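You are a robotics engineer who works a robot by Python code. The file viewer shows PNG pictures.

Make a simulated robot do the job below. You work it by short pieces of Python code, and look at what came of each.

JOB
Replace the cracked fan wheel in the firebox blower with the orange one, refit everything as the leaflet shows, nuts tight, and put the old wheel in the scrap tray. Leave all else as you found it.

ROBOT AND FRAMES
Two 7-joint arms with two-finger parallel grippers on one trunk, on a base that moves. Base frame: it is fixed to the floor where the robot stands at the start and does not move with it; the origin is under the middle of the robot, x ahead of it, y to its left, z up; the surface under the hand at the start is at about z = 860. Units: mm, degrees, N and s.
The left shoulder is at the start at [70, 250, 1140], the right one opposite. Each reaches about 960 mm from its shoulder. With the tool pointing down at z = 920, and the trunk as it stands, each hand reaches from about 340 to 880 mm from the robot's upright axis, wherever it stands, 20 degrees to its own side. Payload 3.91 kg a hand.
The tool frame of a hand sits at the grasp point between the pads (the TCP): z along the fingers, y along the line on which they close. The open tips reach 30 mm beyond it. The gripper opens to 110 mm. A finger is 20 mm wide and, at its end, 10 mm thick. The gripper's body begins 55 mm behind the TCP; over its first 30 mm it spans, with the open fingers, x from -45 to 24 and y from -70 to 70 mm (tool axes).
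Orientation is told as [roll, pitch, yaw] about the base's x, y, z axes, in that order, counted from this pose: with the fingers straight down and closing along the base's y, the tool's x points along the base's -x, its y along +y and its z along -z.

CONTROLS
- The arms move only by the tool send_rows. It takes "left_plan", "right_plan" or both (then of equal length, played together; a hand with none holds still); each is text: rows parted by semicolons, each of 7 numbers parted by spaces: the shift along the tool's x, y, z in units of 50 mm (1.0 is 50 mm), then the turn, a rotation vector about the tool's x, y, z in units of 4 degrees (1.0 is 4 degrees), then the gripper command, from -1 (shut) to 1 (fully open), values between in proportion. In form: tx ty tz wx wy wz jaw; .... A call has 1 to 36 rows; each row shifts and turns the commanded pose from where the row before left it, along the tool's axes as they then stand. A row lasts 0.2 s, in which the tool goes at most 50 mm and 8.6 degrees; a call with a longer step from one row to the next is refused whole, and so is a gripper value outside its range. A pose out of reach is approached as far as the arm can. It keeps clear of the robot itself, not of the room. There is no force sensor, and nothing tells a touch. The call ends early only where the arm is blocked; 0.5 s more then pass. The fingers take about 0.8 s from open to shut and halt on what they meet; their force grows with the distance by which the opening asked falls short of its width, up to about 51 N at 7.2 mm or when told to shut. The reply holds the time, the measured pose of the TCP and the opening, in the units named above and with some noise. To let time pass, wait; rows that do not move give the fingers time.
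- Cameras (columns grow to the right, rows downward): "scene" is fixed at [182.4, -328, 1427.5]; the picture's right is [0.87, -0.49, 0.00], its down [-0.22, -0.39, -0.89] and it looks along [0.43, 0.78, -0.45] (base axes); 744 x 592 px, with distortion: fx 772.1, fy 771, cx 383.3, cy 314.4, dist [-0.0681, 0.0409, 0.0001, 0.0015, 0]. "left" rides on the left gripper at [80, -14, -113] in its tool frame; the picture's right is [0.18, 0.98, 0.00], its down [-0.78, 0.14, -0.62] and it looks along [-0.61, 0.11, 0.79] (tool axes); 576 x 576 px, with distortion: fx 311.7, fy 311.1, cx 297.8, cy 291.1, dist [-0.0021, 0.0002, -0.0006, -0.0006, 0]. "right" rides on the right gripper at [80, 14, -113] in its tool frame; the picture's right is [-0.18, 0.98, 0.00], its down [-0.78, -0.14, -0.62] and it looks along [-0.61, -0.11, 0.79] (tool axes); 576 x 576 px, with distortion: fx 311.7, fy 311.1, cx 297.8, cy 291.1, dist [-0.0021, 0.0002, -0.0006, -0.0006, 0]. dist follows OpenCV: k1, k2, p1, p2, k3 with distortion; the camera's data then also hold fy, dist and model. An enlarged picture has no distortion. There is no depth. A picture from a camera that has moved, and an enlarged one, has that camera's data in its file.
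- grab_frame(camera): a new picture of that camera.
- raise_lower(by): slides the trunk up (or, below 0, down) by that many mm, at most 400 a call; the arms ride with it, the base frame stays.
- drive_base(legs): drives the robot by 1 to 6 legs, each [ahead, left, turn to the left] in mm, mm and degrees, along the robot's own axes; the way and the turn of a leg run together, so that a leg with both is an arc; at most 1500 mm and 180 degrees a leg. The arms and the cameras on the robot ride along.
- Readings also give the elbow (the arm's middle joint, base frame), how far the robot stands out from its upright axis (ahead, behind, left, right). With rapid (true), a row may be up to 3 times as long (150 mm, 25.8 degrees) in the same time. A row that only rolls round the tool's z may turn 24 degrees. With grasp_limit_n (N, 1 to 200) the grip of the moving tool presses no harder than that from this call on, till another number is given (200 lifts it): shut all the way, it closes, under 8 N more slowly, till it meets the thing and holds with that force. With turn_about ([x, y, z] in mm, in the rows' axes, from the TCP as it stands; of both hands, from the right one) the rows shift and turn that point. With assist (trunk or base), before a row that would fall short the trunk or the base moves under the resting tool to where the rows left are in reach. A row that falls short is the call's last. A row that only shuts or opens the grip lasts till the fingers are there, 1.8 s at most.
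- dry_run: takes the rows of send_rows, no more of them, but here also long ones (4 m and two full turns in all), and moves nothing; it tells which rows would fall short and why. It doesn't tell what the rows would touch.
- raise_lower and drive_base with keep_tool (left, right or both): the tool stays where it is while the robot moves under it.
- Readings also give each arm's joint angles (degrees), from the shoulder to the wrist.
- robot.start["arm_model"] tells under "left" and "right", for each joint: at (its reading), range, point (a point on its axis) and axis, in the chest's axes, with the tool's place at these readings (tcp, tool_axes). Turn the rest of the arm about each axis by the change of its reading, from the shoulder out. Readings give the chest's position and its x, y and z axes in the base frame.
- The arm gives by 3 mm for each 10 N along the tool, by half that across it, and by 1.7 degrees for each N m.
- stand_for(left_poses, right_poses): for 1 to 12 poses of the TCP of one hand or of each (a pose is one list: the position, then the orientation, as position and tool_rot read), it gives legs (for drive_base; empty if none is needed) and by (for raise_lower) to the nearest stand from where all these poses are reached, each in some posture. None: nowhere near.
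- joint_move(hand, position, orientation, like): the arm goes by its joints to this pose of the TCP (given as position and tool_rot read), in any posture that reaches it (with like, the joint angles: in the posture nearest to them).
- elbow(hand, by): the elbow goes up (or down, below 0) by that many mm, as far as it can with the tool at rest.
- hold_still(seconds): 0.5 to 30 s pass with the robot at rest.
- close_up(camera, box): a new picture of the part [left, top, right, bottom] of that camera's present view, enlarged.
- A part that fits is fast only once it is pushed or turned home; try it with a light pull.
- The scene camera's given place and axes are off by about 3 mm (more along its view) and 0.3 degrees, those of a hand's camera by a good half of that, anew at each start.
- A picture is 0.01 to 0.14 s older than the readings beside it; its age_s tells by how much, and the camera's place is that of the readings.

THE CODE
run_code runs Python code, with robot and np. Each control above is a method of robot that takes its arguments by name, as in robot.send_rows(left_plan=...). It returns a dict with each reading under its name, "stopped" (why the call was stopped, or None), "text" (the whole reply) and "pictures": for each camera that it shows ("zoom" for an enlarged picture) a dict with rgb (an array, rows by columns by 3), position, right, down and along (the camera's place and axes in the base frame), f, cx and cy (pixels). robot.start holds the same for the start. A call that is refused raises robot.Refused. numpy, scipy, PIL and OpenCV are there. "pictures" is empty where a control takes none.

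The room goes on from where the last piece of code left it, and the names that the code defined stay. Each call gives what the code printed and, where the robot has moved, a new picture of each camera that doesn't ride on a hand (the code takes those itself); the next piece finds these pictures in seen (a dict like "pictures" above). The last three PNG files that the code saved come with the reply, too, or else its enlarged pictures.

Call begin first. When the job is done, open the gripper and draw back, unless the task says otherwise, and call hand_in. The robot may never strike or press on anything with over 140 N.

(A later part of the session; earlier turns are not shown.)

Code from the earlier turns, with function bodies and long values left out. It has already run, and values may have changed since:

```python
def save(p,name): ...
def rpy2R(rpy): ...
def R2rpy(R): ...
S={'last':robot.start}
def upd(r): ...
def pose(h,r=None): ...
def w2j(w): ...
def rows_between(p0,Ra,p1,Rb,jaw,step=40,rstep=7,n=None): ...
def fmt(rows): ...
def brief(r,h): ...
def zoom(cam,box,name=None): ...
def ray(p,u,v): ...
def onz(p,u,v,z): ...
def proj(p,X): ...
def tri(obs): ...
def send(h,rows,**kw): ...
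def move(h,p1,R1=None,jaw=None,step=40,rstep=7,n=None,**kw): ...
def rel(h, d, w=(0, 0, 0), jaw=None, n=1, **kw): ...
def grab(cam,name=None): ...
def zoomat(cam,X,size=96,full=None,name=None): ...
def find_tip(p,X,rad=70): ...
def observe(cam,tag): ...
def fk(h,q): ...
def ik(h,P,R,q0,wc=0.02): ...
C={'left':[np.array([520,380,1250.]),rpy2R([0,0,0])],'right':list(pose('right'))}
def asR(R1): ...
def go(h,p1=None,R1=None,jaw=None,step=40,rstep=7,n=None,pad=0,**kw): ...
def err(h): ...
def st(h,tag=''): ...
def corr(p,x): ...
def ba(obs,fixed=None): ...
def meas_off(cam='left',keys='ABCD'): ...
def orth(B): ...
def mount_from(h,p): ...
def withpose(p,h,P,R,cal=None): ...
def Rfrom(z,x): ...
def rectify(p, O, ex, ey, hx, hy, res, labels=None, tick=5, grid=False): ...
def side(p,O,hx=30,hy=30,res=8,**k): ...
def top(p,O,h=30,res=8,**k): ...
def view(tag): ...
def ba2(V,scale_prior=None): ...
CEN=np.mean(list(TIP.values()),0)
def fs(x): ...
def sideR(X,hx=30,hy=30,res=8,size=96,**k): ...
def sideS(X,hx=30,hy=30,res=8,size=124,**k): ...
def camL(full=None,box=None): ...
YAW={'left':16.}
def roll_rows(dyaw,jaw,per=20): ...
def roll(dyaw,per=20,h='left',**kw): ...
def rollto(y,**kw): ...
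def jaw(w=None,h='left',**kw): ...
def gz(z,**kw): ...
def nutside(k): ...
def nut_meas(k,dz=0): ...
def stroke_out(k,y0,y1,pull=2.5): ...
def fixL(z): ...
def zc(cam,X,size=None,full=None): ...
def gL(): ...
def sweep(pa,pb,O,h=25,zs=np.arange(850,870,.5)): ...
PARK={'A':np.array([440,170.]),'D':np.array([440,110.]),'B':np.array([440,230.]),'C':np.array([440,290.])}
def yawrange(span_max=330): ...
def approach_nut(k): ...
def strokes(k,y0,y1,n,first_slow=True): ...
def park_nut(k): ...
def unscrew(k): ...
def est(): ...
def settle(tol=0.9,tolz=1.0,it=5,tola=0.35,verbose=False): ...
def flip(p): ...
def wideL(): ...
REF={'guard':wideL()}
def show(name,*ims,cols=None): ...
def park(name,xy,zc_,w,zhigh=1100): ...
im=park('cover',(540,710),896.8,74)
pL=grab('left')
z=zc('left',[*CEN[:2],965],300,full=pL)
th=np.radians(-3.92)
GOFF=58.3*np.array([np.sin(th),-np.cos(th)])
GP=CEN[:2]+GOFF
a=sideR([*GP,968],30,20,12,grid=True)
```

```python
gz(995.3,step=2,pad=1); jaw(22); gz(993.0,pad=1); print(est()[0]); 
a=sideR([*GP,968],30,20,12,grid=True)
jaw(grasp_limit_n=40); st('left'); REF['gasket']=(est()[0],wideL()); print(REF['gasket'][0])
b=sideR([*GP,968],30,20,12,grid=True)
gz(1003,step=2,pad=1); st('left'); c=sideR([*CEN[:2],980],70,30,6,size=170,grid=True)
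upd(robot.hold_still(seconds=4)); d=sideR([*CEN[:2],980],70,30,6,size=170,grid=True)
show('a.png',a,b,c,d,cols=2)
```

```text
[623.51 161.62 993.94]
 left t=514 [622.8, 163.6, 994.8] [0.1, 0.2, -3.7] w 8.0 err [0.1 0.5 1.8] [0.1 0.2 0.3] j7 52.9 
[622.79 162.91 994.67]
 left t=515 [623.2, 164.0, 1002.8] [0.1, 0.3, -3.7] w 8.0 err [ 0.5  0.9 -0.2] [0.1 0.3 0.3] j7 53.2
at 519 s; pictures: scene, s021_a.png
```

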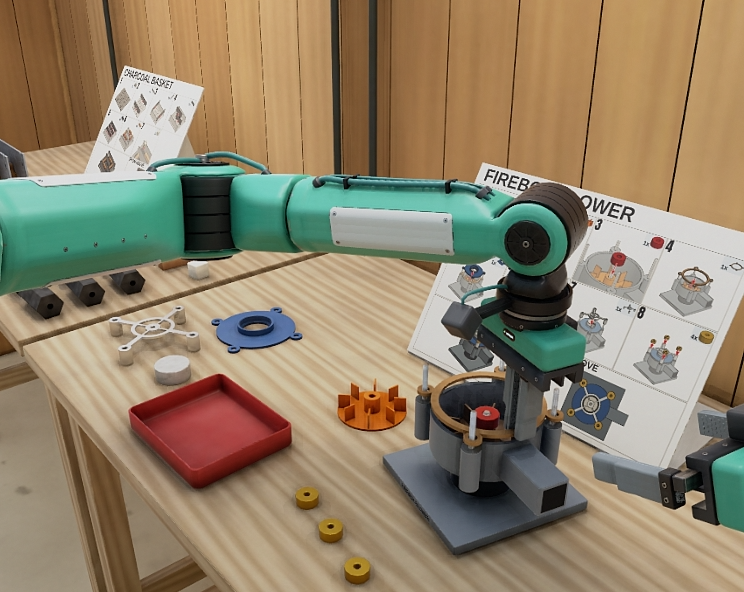

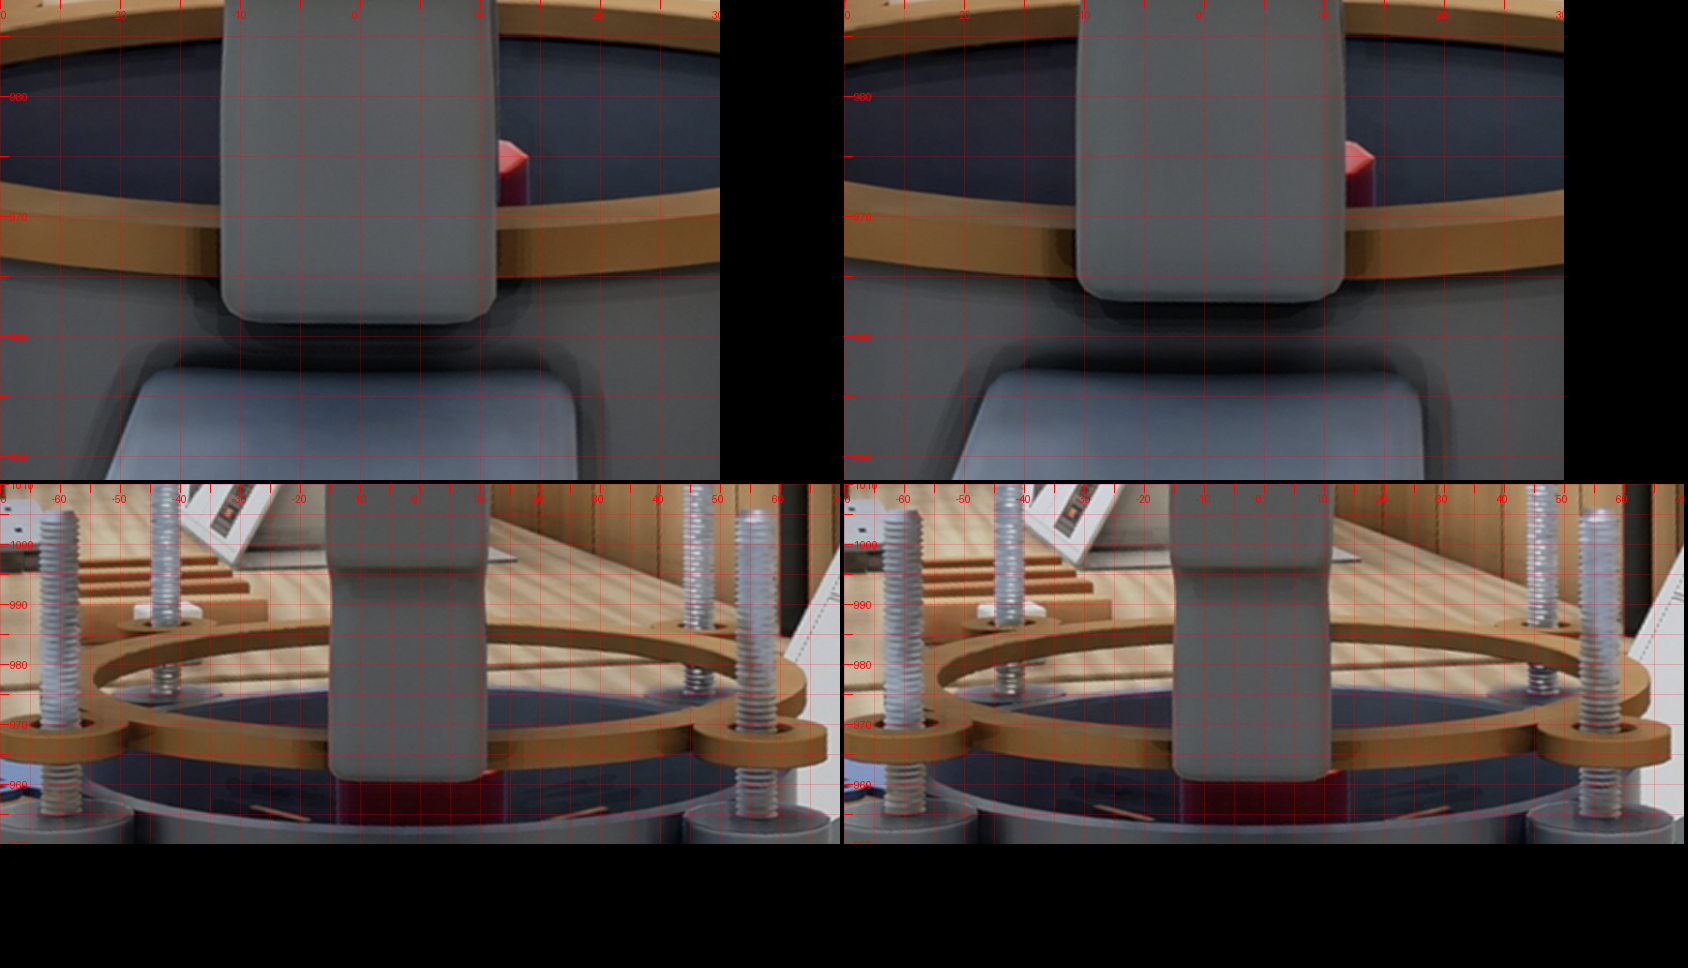

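```python
gz(1025,step=3,pad=1); a=sideR([*CEN[:2],1000],70,30,6,size=170,grid=True)
gz(1044,step=3,pad=1); REF['gasket_hover']=(est()[0],wideL(),sideR([*CEN[:2],1005],70,35,6,size=170)); print(REF['gasket_hover'][0])
PARK['gasket']=np.array([566,512.])
gz(1075,step=10); go('left',[*PARK['gasket'],1075],step=20); gz(915,step=20,pad=1); settle()
gz(896,step=5,pad=1)
for z in (893,891,889.7): gz(z,pad=1); print(z,(est()[0]-C['left'][0]).round(1))
show('a.png',a,REF['gasket_hover'][2],sideS([570,570,865],85,50,4.4,size=150),flip(wideL()),cols=2)
```

```text
[ 623.    161.44 1043.92]
893 [-1.2  1.2 -1.3]
891 [1.4 1.5 1.3]
889.7 [0.6 0.6 0.8]
at 537 s; pictures: scene, s022_a.png
```

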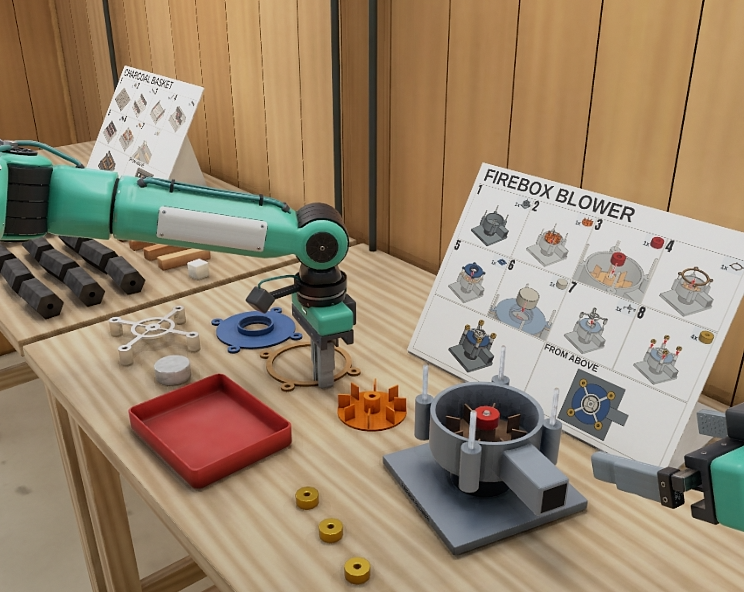

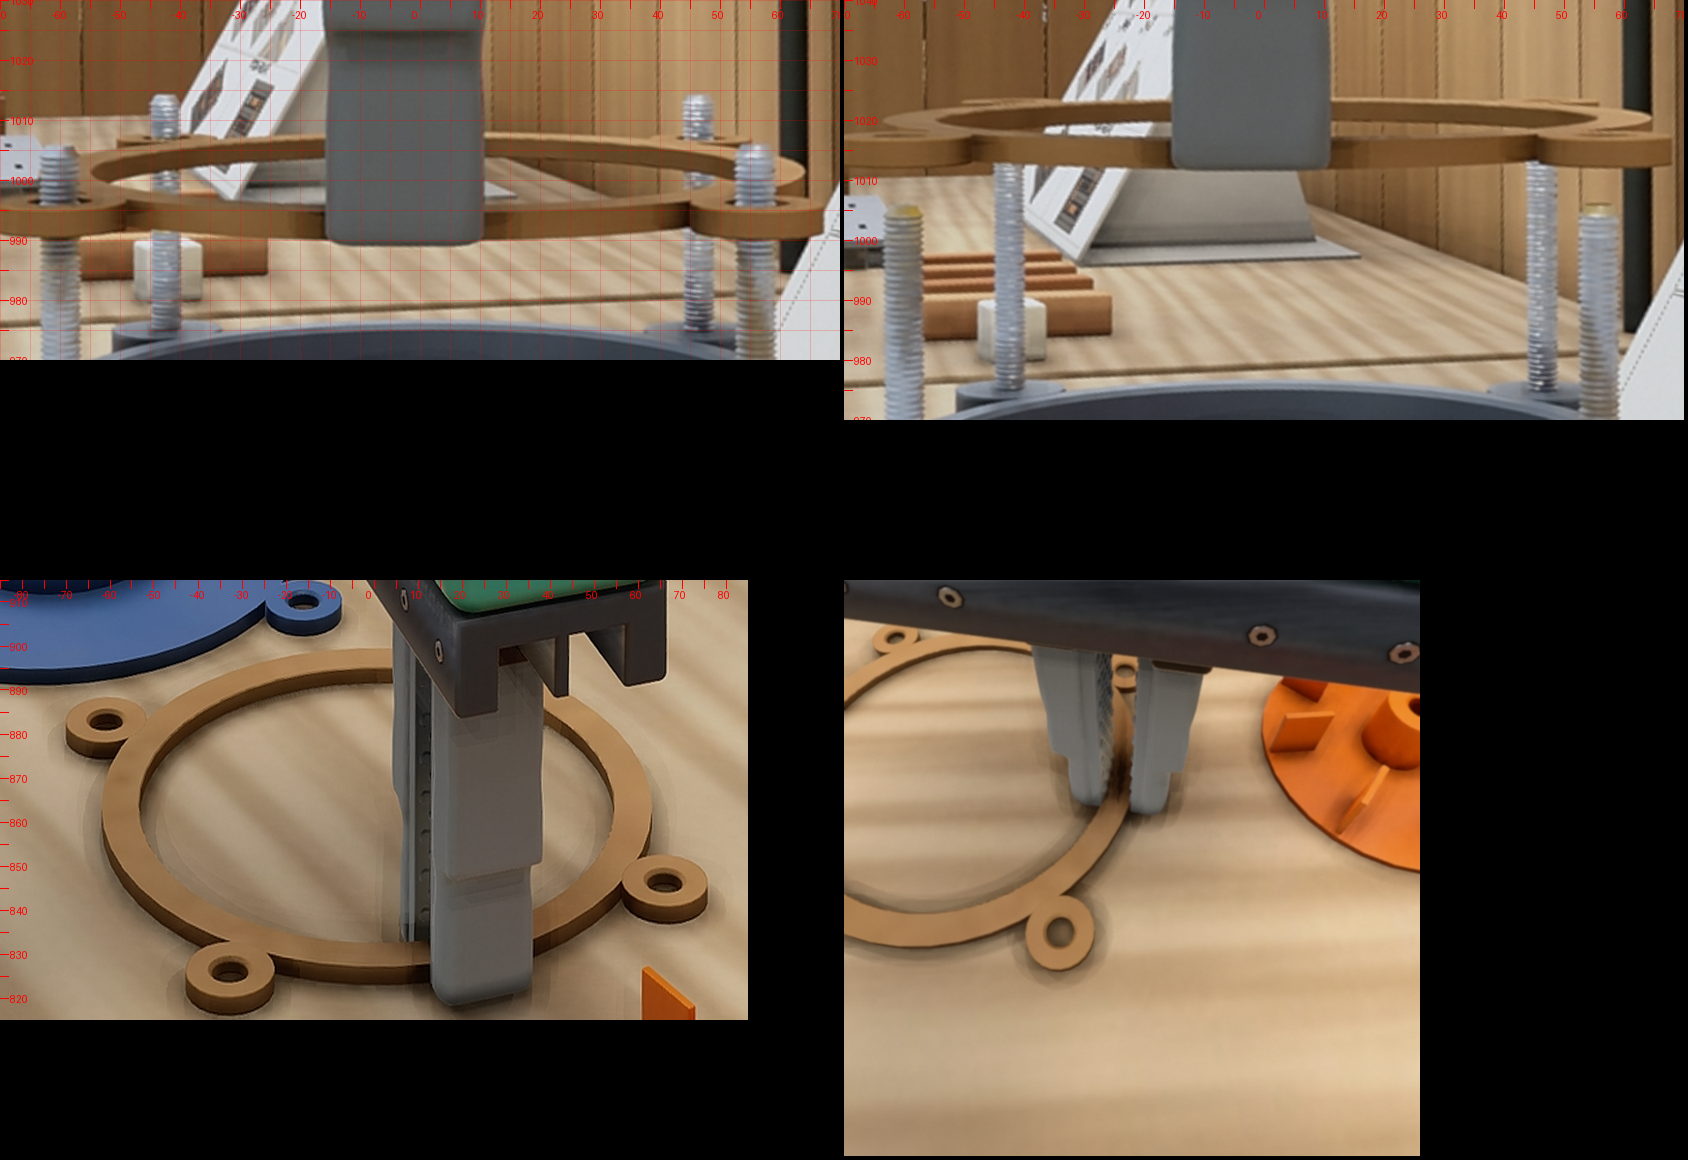

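```python
jaw(22); REF['gasket_park']=(est()[0],wideL()); gz(930,step=10); gz(985,jaw=w2j(60))
W0=np.array([592,418,885.])
go('left',[W0[0]+75,W0[1]+10,985],pad=1); settle(); pL=grab('left'); w1=zc('left',W0,200,full=pL)
go('left',[W0[0]-10,W0[1]+10,985],pad=1); settle(); pL=grab('left'); w2=zc('left',W0,150,full=pL)
gz(1080); go('left',[CEN[0]+75,CEN[1]+10,1080]); gz(1055,pad=1); settle(); pL=grab('left'); h1=zc('left',[*CEN[:2],962],150,full=pL)
go('left',[CEN[0]-10,CEN[1]+10,1055],pad=1); settle(); pL=grab('left'); h2=zc('left',[*CEN[:2],962],120,full=pL)
show('a.png',top(w1,W0,50,8,grid=True),top(w2,W0,50,8,grid=True),top(h1,[*CEN[:2],962],25,16,grid=True),top(h2,[*CEN[:2],962],25,16,grid=True),cols=2)
show('b.png',sideS(W0-[0,0,5],50,40,8,grid=True),sideS([*CEN[:2],955],50,40,8,grid=True))
```

```text
at 552 s; pictures: scene, s023_a.png, s024_b.png
```

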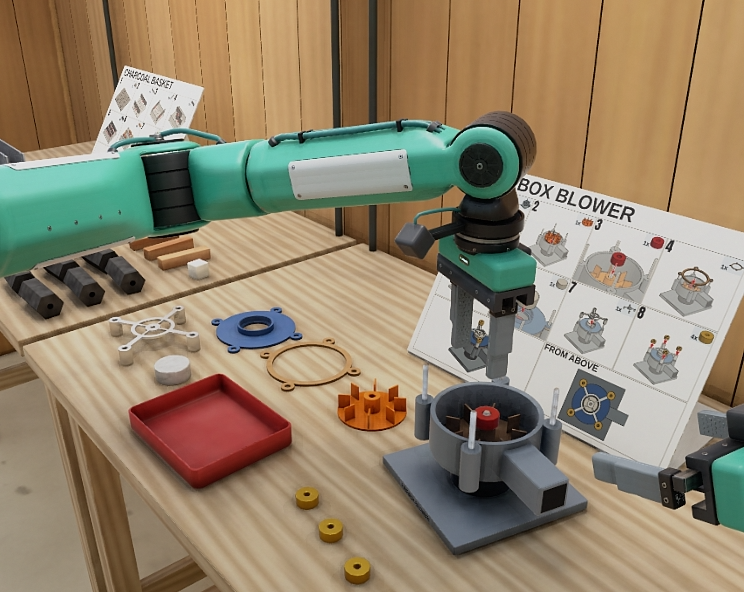

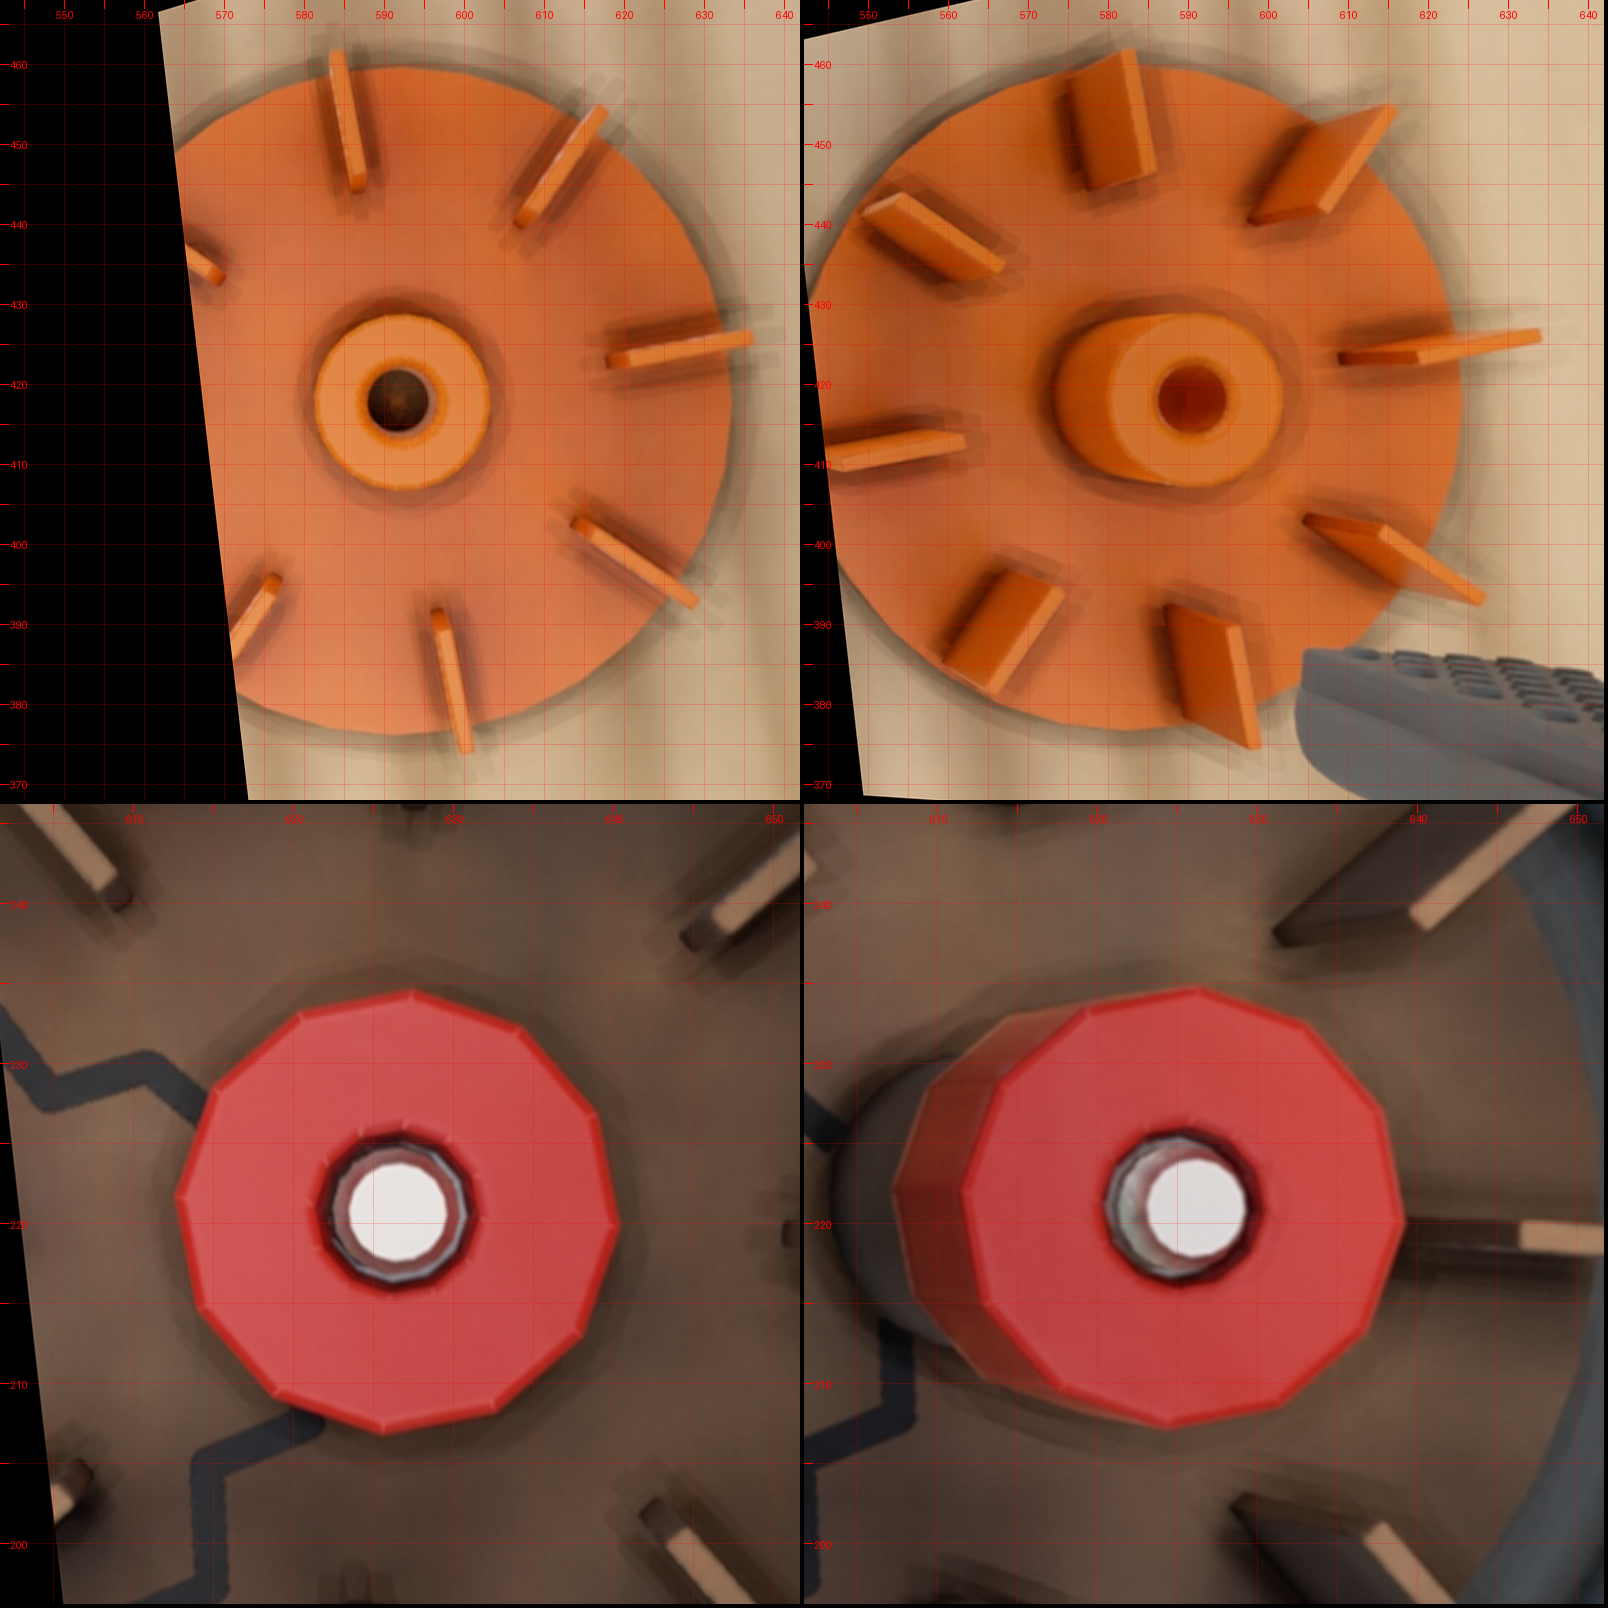

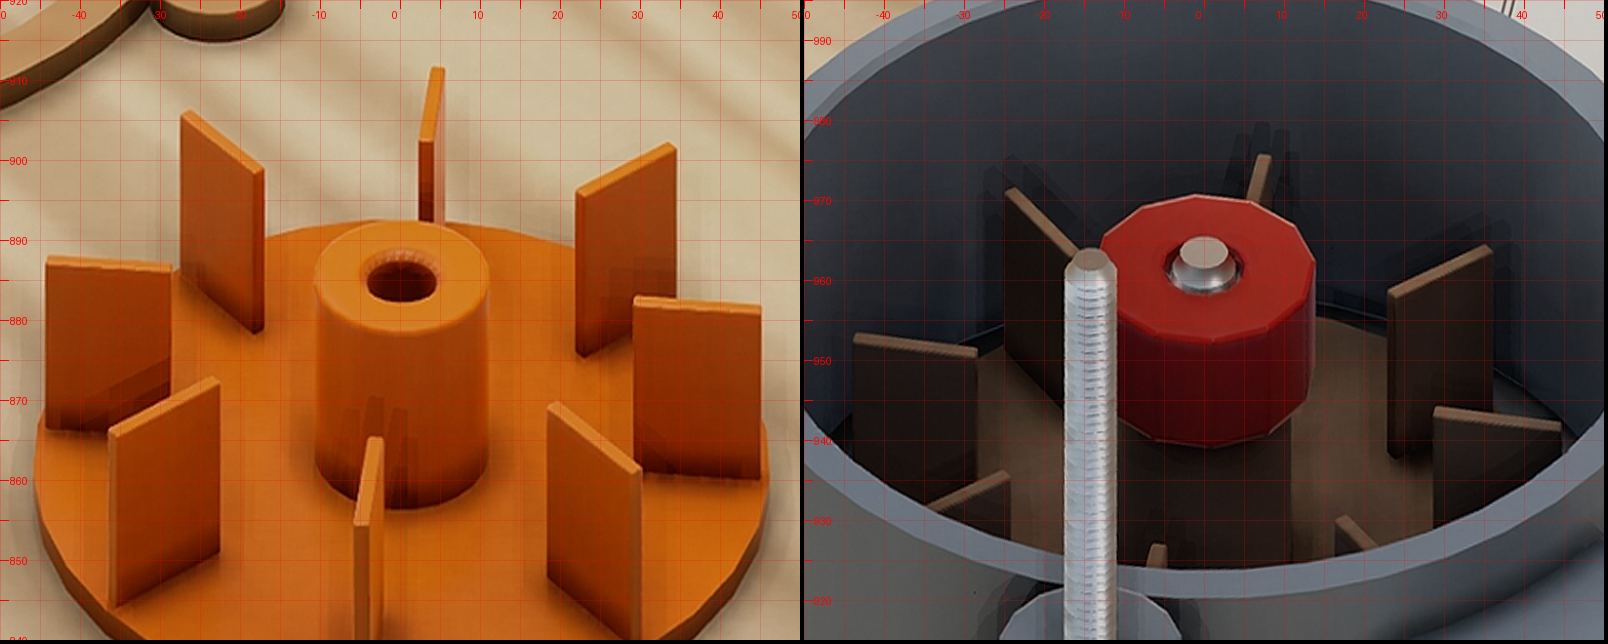

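```python
go('left',[CEN[0],CEN[1],1050],jaw=w2j(39),grasp_limit_n=200); rollto(-198.8,per=24); settle()
gz(1000,step=12,pad=1); settle(); gz(981,step=6,pad=1); print(settle(tol=0.7,tolz=0.7)); 
jaw(); st('left'); a=camL(); b=sideS([*CEN[:2],955],50,36,7)
roll(40,per=6); st('left')
show('a.png',a,b,camL(),sideS([*CEN[:2],955],50,36,7),cols=2)
```

```text
(array([ 1.54, -1.07,  0.34]), array([ 0.09, -0.03,  0.  ]))
 left t=563 [627.5, 222.5, 981.9] [0.0, -0.1, 161.2] w 25.8 err [0.8 1.3 0.9] [0.  0.1 0. ] j7 -147.3 
 left t=565 [627.3, 221.6, 982.0] [-0.1, 0.1, -158.7] w 25.8 err [0.6 0.4 1. ] [ 0.1 -0.1  0.1] j7 -107.5
at 565 s; pictures: scene, s025_a.png
```

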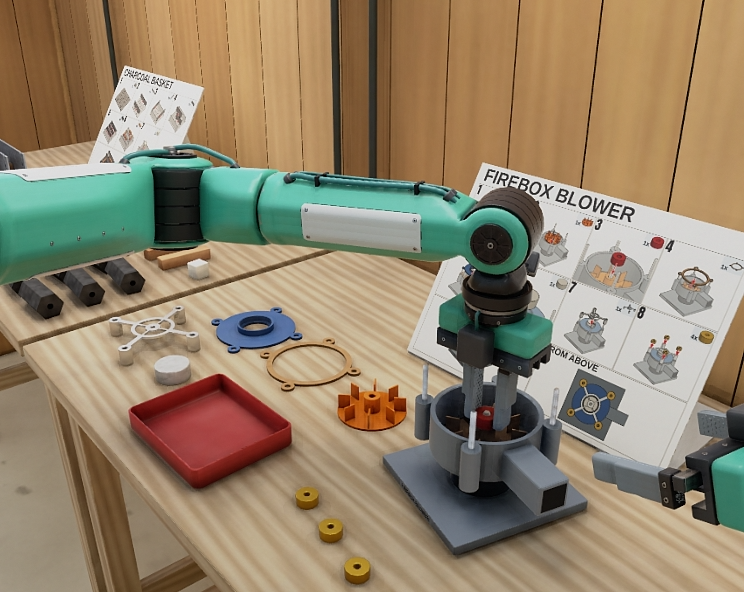

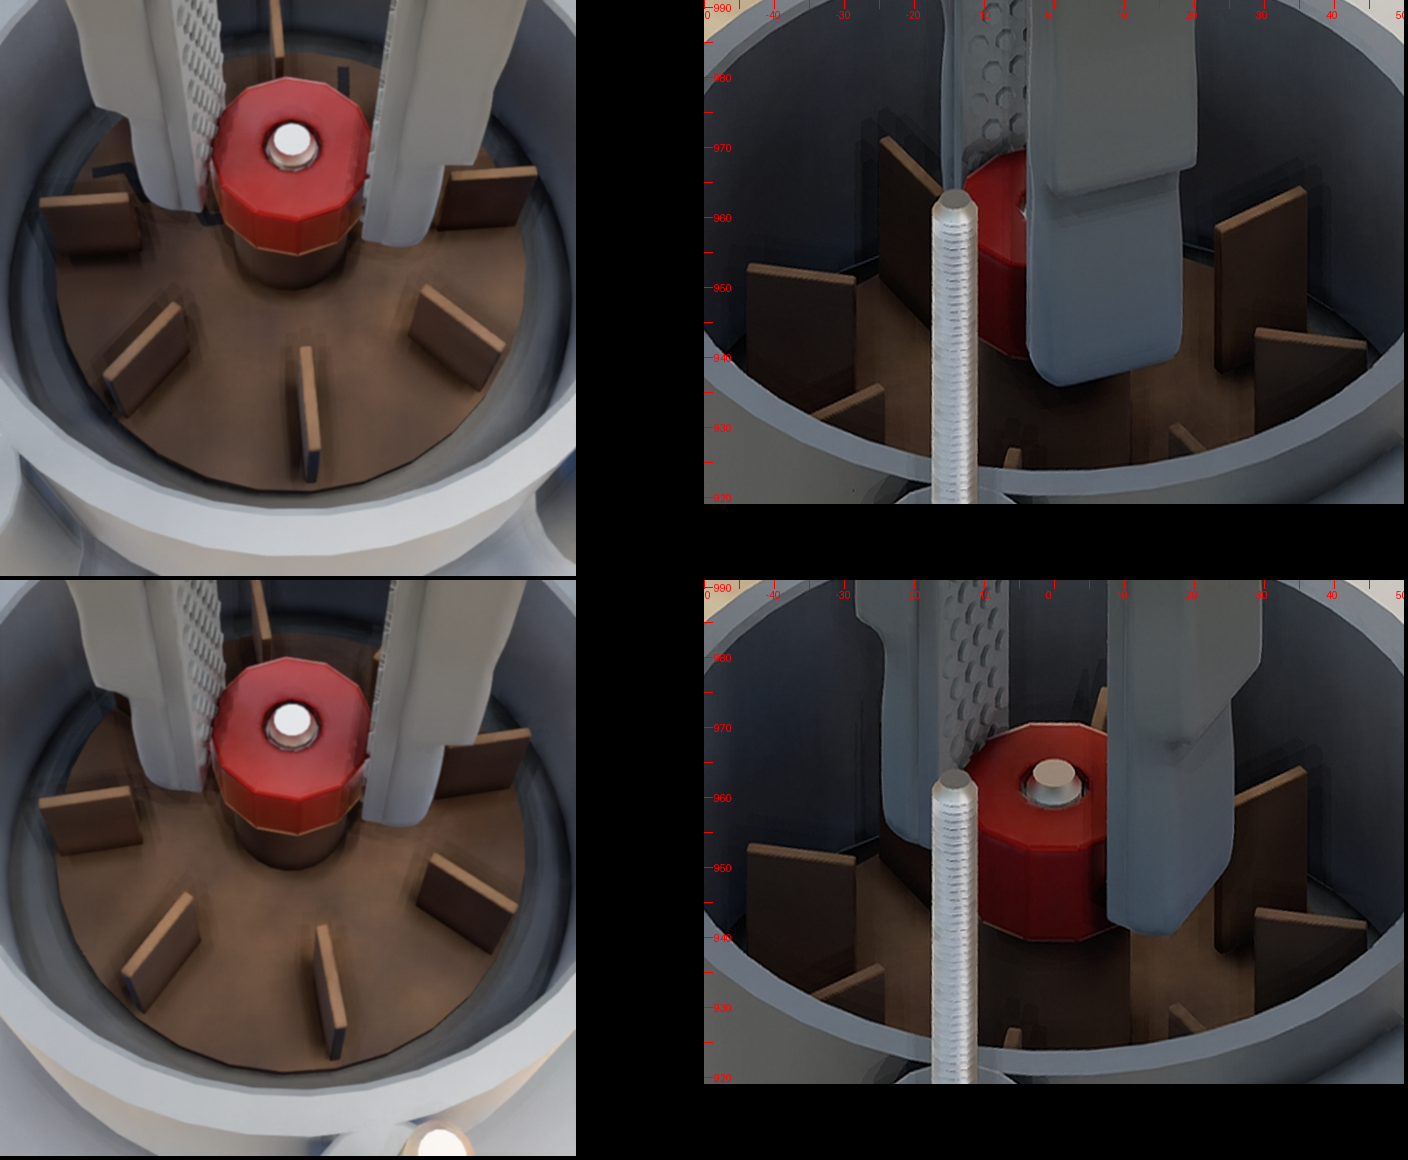

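```python
HT=[40.]; HP=1.25
def hubview(): return sideR([*CEN[:2],966],20,14,10,grid=True)
ims=[]
for i in range(7):
    if i>0:
        rollto(-198.8,per=24); gz(981+HT[0]/360*HP); jaw()
    w0=S['last']['left_gripper_width']
    d=101.2-YAW['left']; rollto(101.2,per=23); HT[0]+=d
    z0=est()[0][2]; zc0=C['left'][0][2]; im0=hubview()
    gz(981+HT[0]/360*HP+3,pad=1); z1=est()[0][2]
    print('turns %.2f'%(HT[0]/360),w0,'z',z0.round(1),z1.round(1),'cmd',zc0.round(1),C['left'][0][2].round(1))
    ims+=[im0,hubview()]
    if z1-z0>2.2: print('free?'); break
    gz(981+HT[0]/360*HP); jaw(37)
show('a.png',*ims,cols=4)
```

```text
turns 0.83 25.8 z 982.9 982.9 cmd 981.0 985.0
turns 1.67 26.0 z 984.1 984.1 cmd 982.0 986.1
turns 2.50 25.9 z 983.2 983.2 cmd 983.1 987.1
turns 3.33 26.0 z 986.4 987.0 cmd 984.1 988.2
turns 4.17 25.8 z 985.9 989.4 cmd 985.2 989.2
free?
at 604 s; pictures: scene, s026_a.png
```

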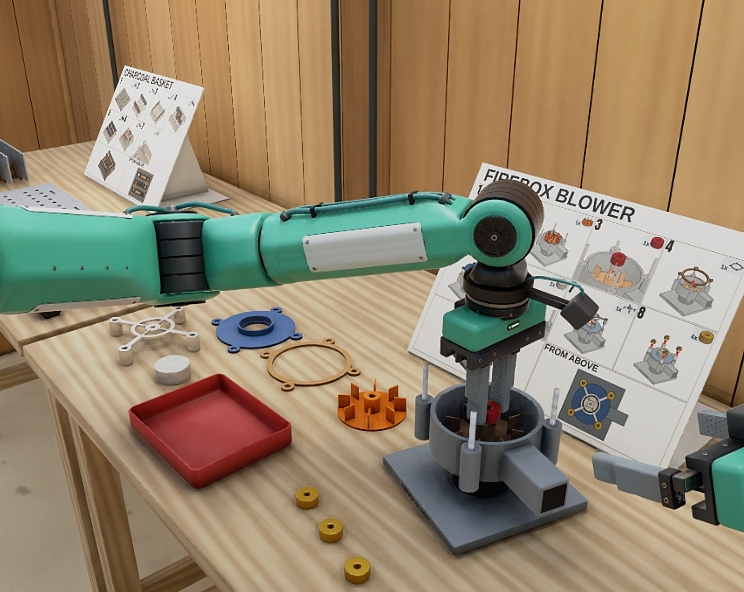

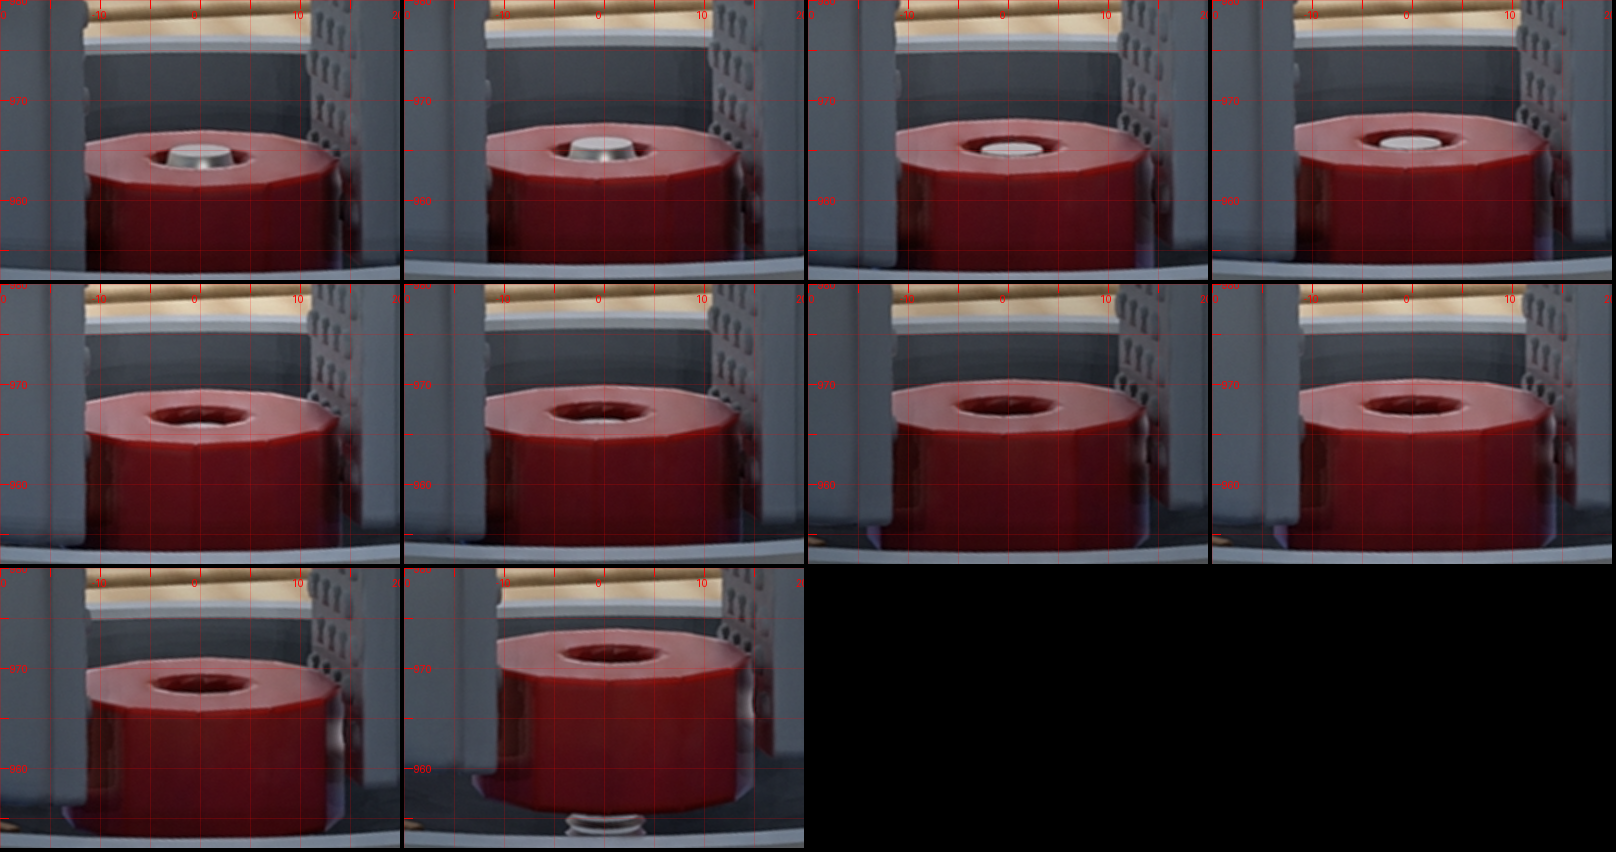

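```python
gz(1010,step=5); gz(1060,step=15); rollto(41.2,per=24); REF['hubnut']=camL()
im=park('hubnut',(505,345),893.5,39,zhigh=1075)
rollto(-3.8,per=24); go('left',[CEN[0],CEN[1],1075],jaw=w2j(31)); gz(1010,step=20,pad=1); settle()
pL=grab('left'); h2=zc('left',[*CEN[:2],950],160,full=pL)
show('a.png',im,flip(h2),sideS([*CEN[:2],955],50,36,7,grid=True),sideR([*CEN[:2],966],30,20,10,grid=True),cols=2)
```

```text
895.5 [0.3 0.1 1.3]
893.5 [0.7 0.  1.7]
892.0 [ 0.7 -0.1  1.4]
at 623 s; pictures: scene, s027_a.png
```

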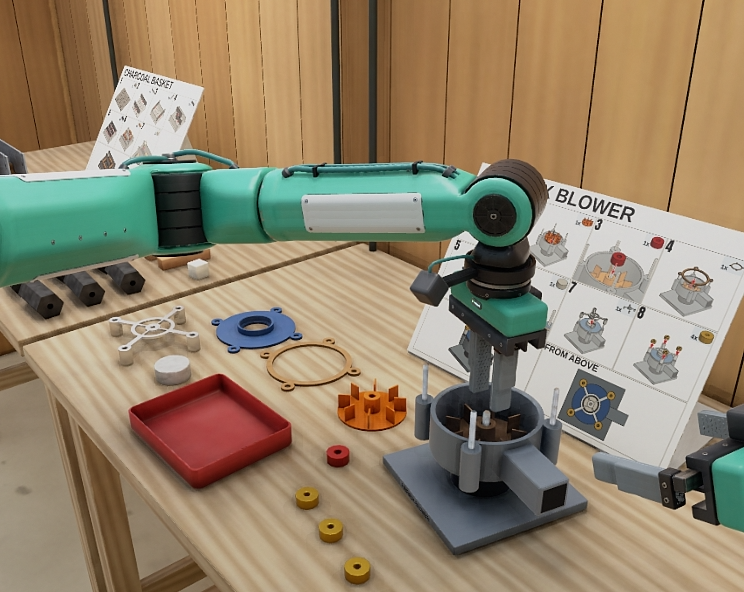

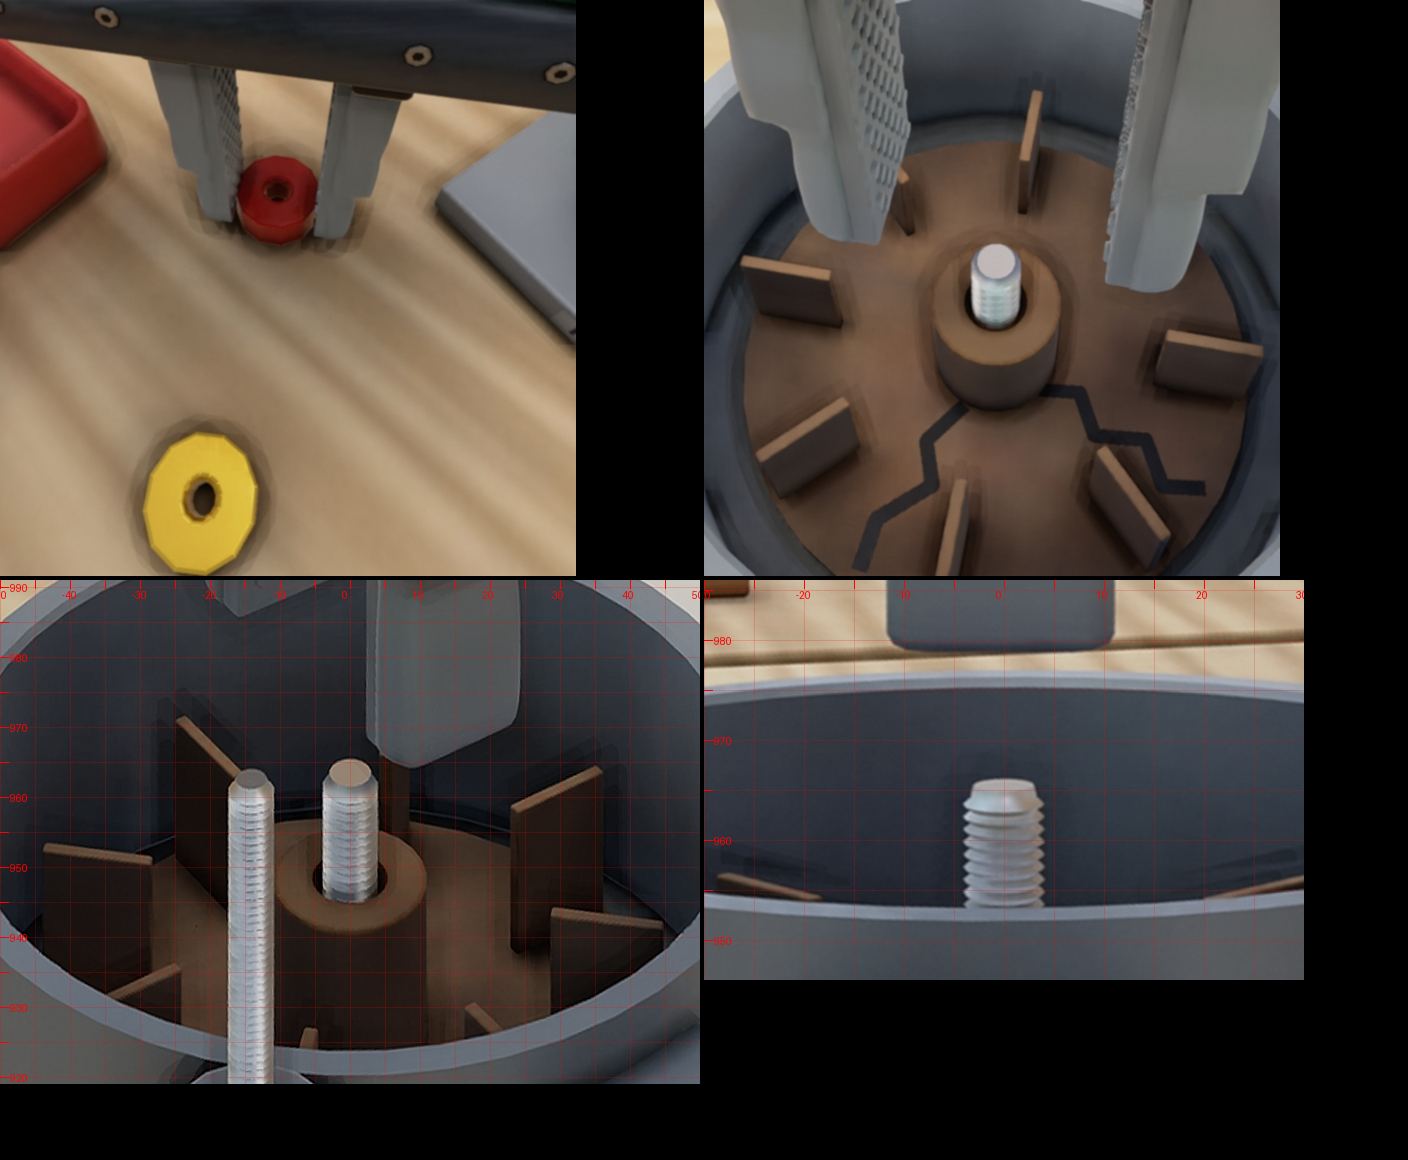

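```python
jaw(26); jaw(30); gz(984,step=8,pad=1); print(settle(tol=0.7)); gz(964,step=4,pad=1); print(est()[0]); a=camL()
jaw(grasp_limit_n=30); st('left'); REF['wheel']=(est()[0],wideL(),camL()); print(REF['wheel'][0])
gz(975,step=2,pad=1); st('left'); b=sideS([*CEN[:2],960],60,40,6,grid=True)
show('a.png',a,REF['wheel'][2],camL(),b,cols=2)
```

```text
(array([-0.46, -1.46, -0.77]), array([ 0.09, -0.11,  0.  ]))
[625.1  221.11 964.51]
 left t=630 [625.1, 222.0, 964.9] [0.0, 0.1, -3.9] w 20.8 err [-1.6  0.8  0.9] [ 0.   0.1 -0.1] j7 46.6 
[625.   221.37 964.53]
 left t=632 [625.7, 221.7, 976.5] [0.0, 0.1, -3.9] w 20.8 err [-1.   0.5  1.5] [ 0.   0.1 -0.1] j7 46.7
at 632 s; pictures: scene, s028_a.png
```

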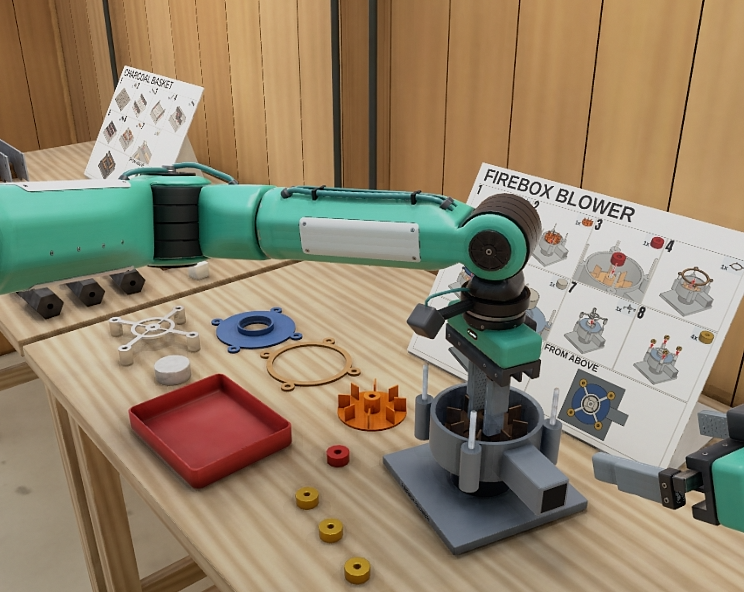

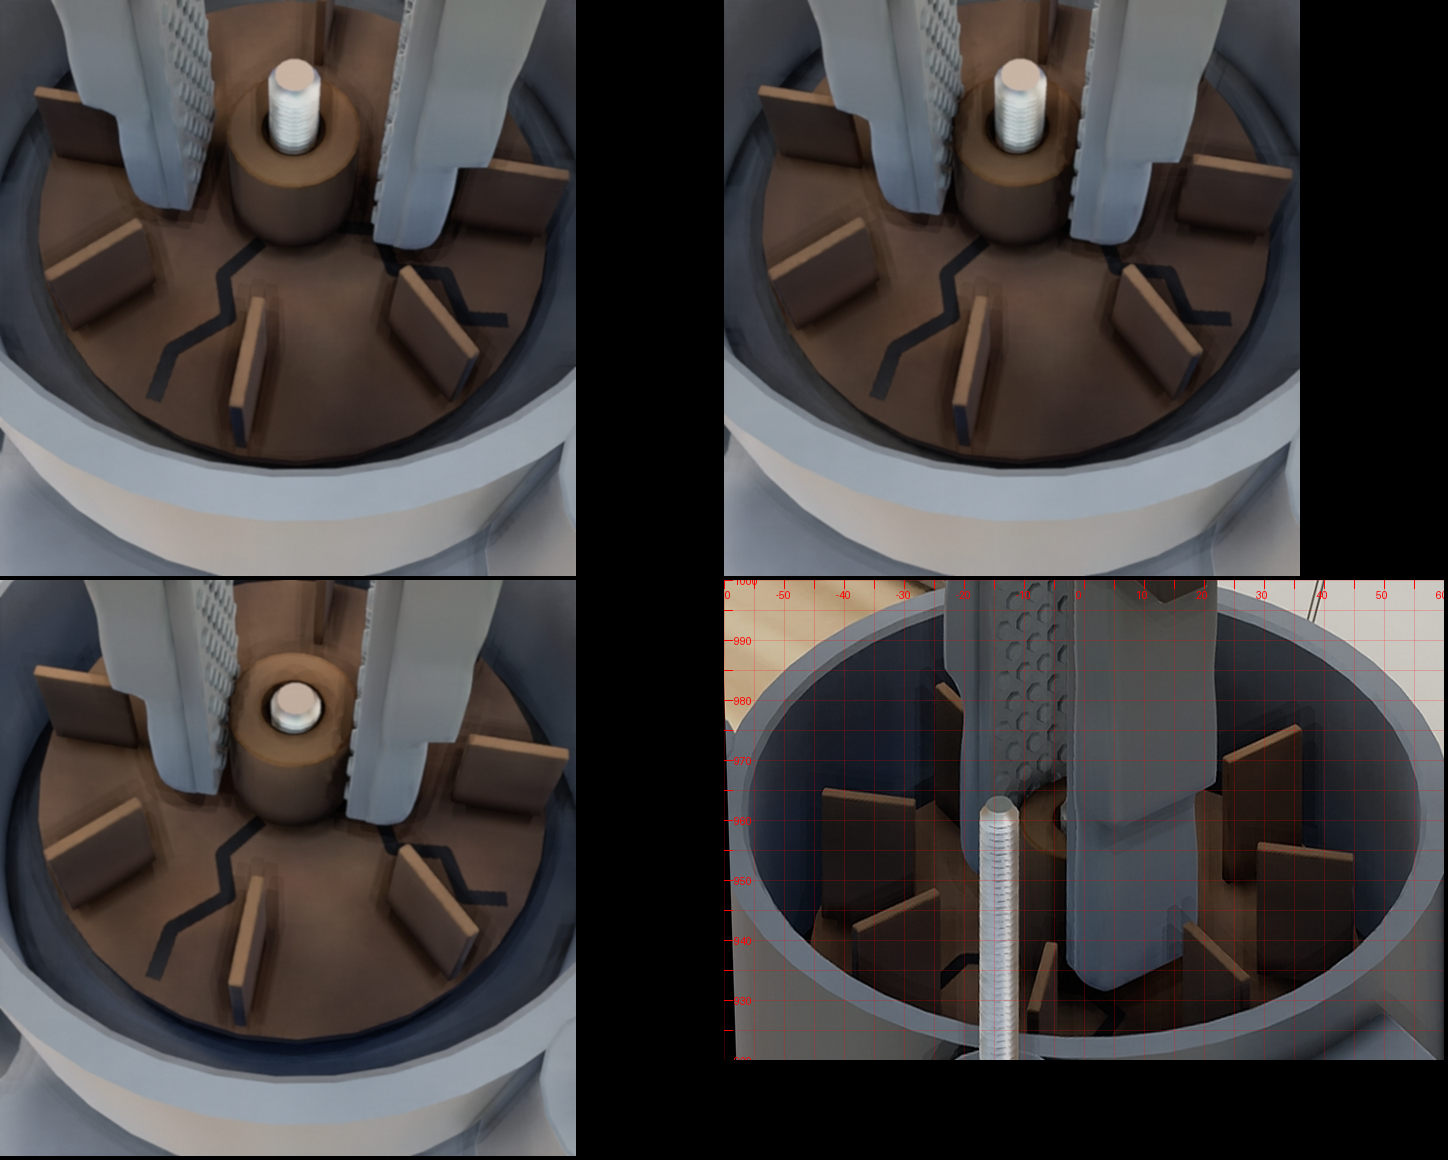

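```python
gz(1000,step=3,pad=1); st('left'); gz(1011,step=3,pad=1); REF['wheel_hover']=(est()[0],wideL(),sideR([*CEN[:2],975],55,25,7,size=140,grid=True)); print(REF['wheel_hover'][0])
gz(1060,step=8)
im=park('old',(370,290),901.5,30,zhigh=1095)
go('left',[CEN[0]+40,CEN[1]+10,1095]); gz(1055,pad=1); settle(); pL=grab('left'); h2=zc('left',[*CEN[:2],935],230,full=pL)
show('a.png',REF['wheel_hover'][2],im,flip(h2),sideS([*CEN[:2],950],50,36,7,grid=True),cols=2)
```

```text
left t=634 [627.1, 221.6, 998.6] [0.0, 0.4, -3.9] w 20.8 err [ 0.4  0.4 -1.4] [ 0.   0.4 -0.1] j7 46.9 
[ 626.61  222.92 1011.09]
903.5 [-1.5 -1.  -2.3]
901.5 [-0.1 -1.2 -0.9]
900.0 [-0.2 -1.1  0.5]
at 655 s; pictures: scene, s029_a.png
```

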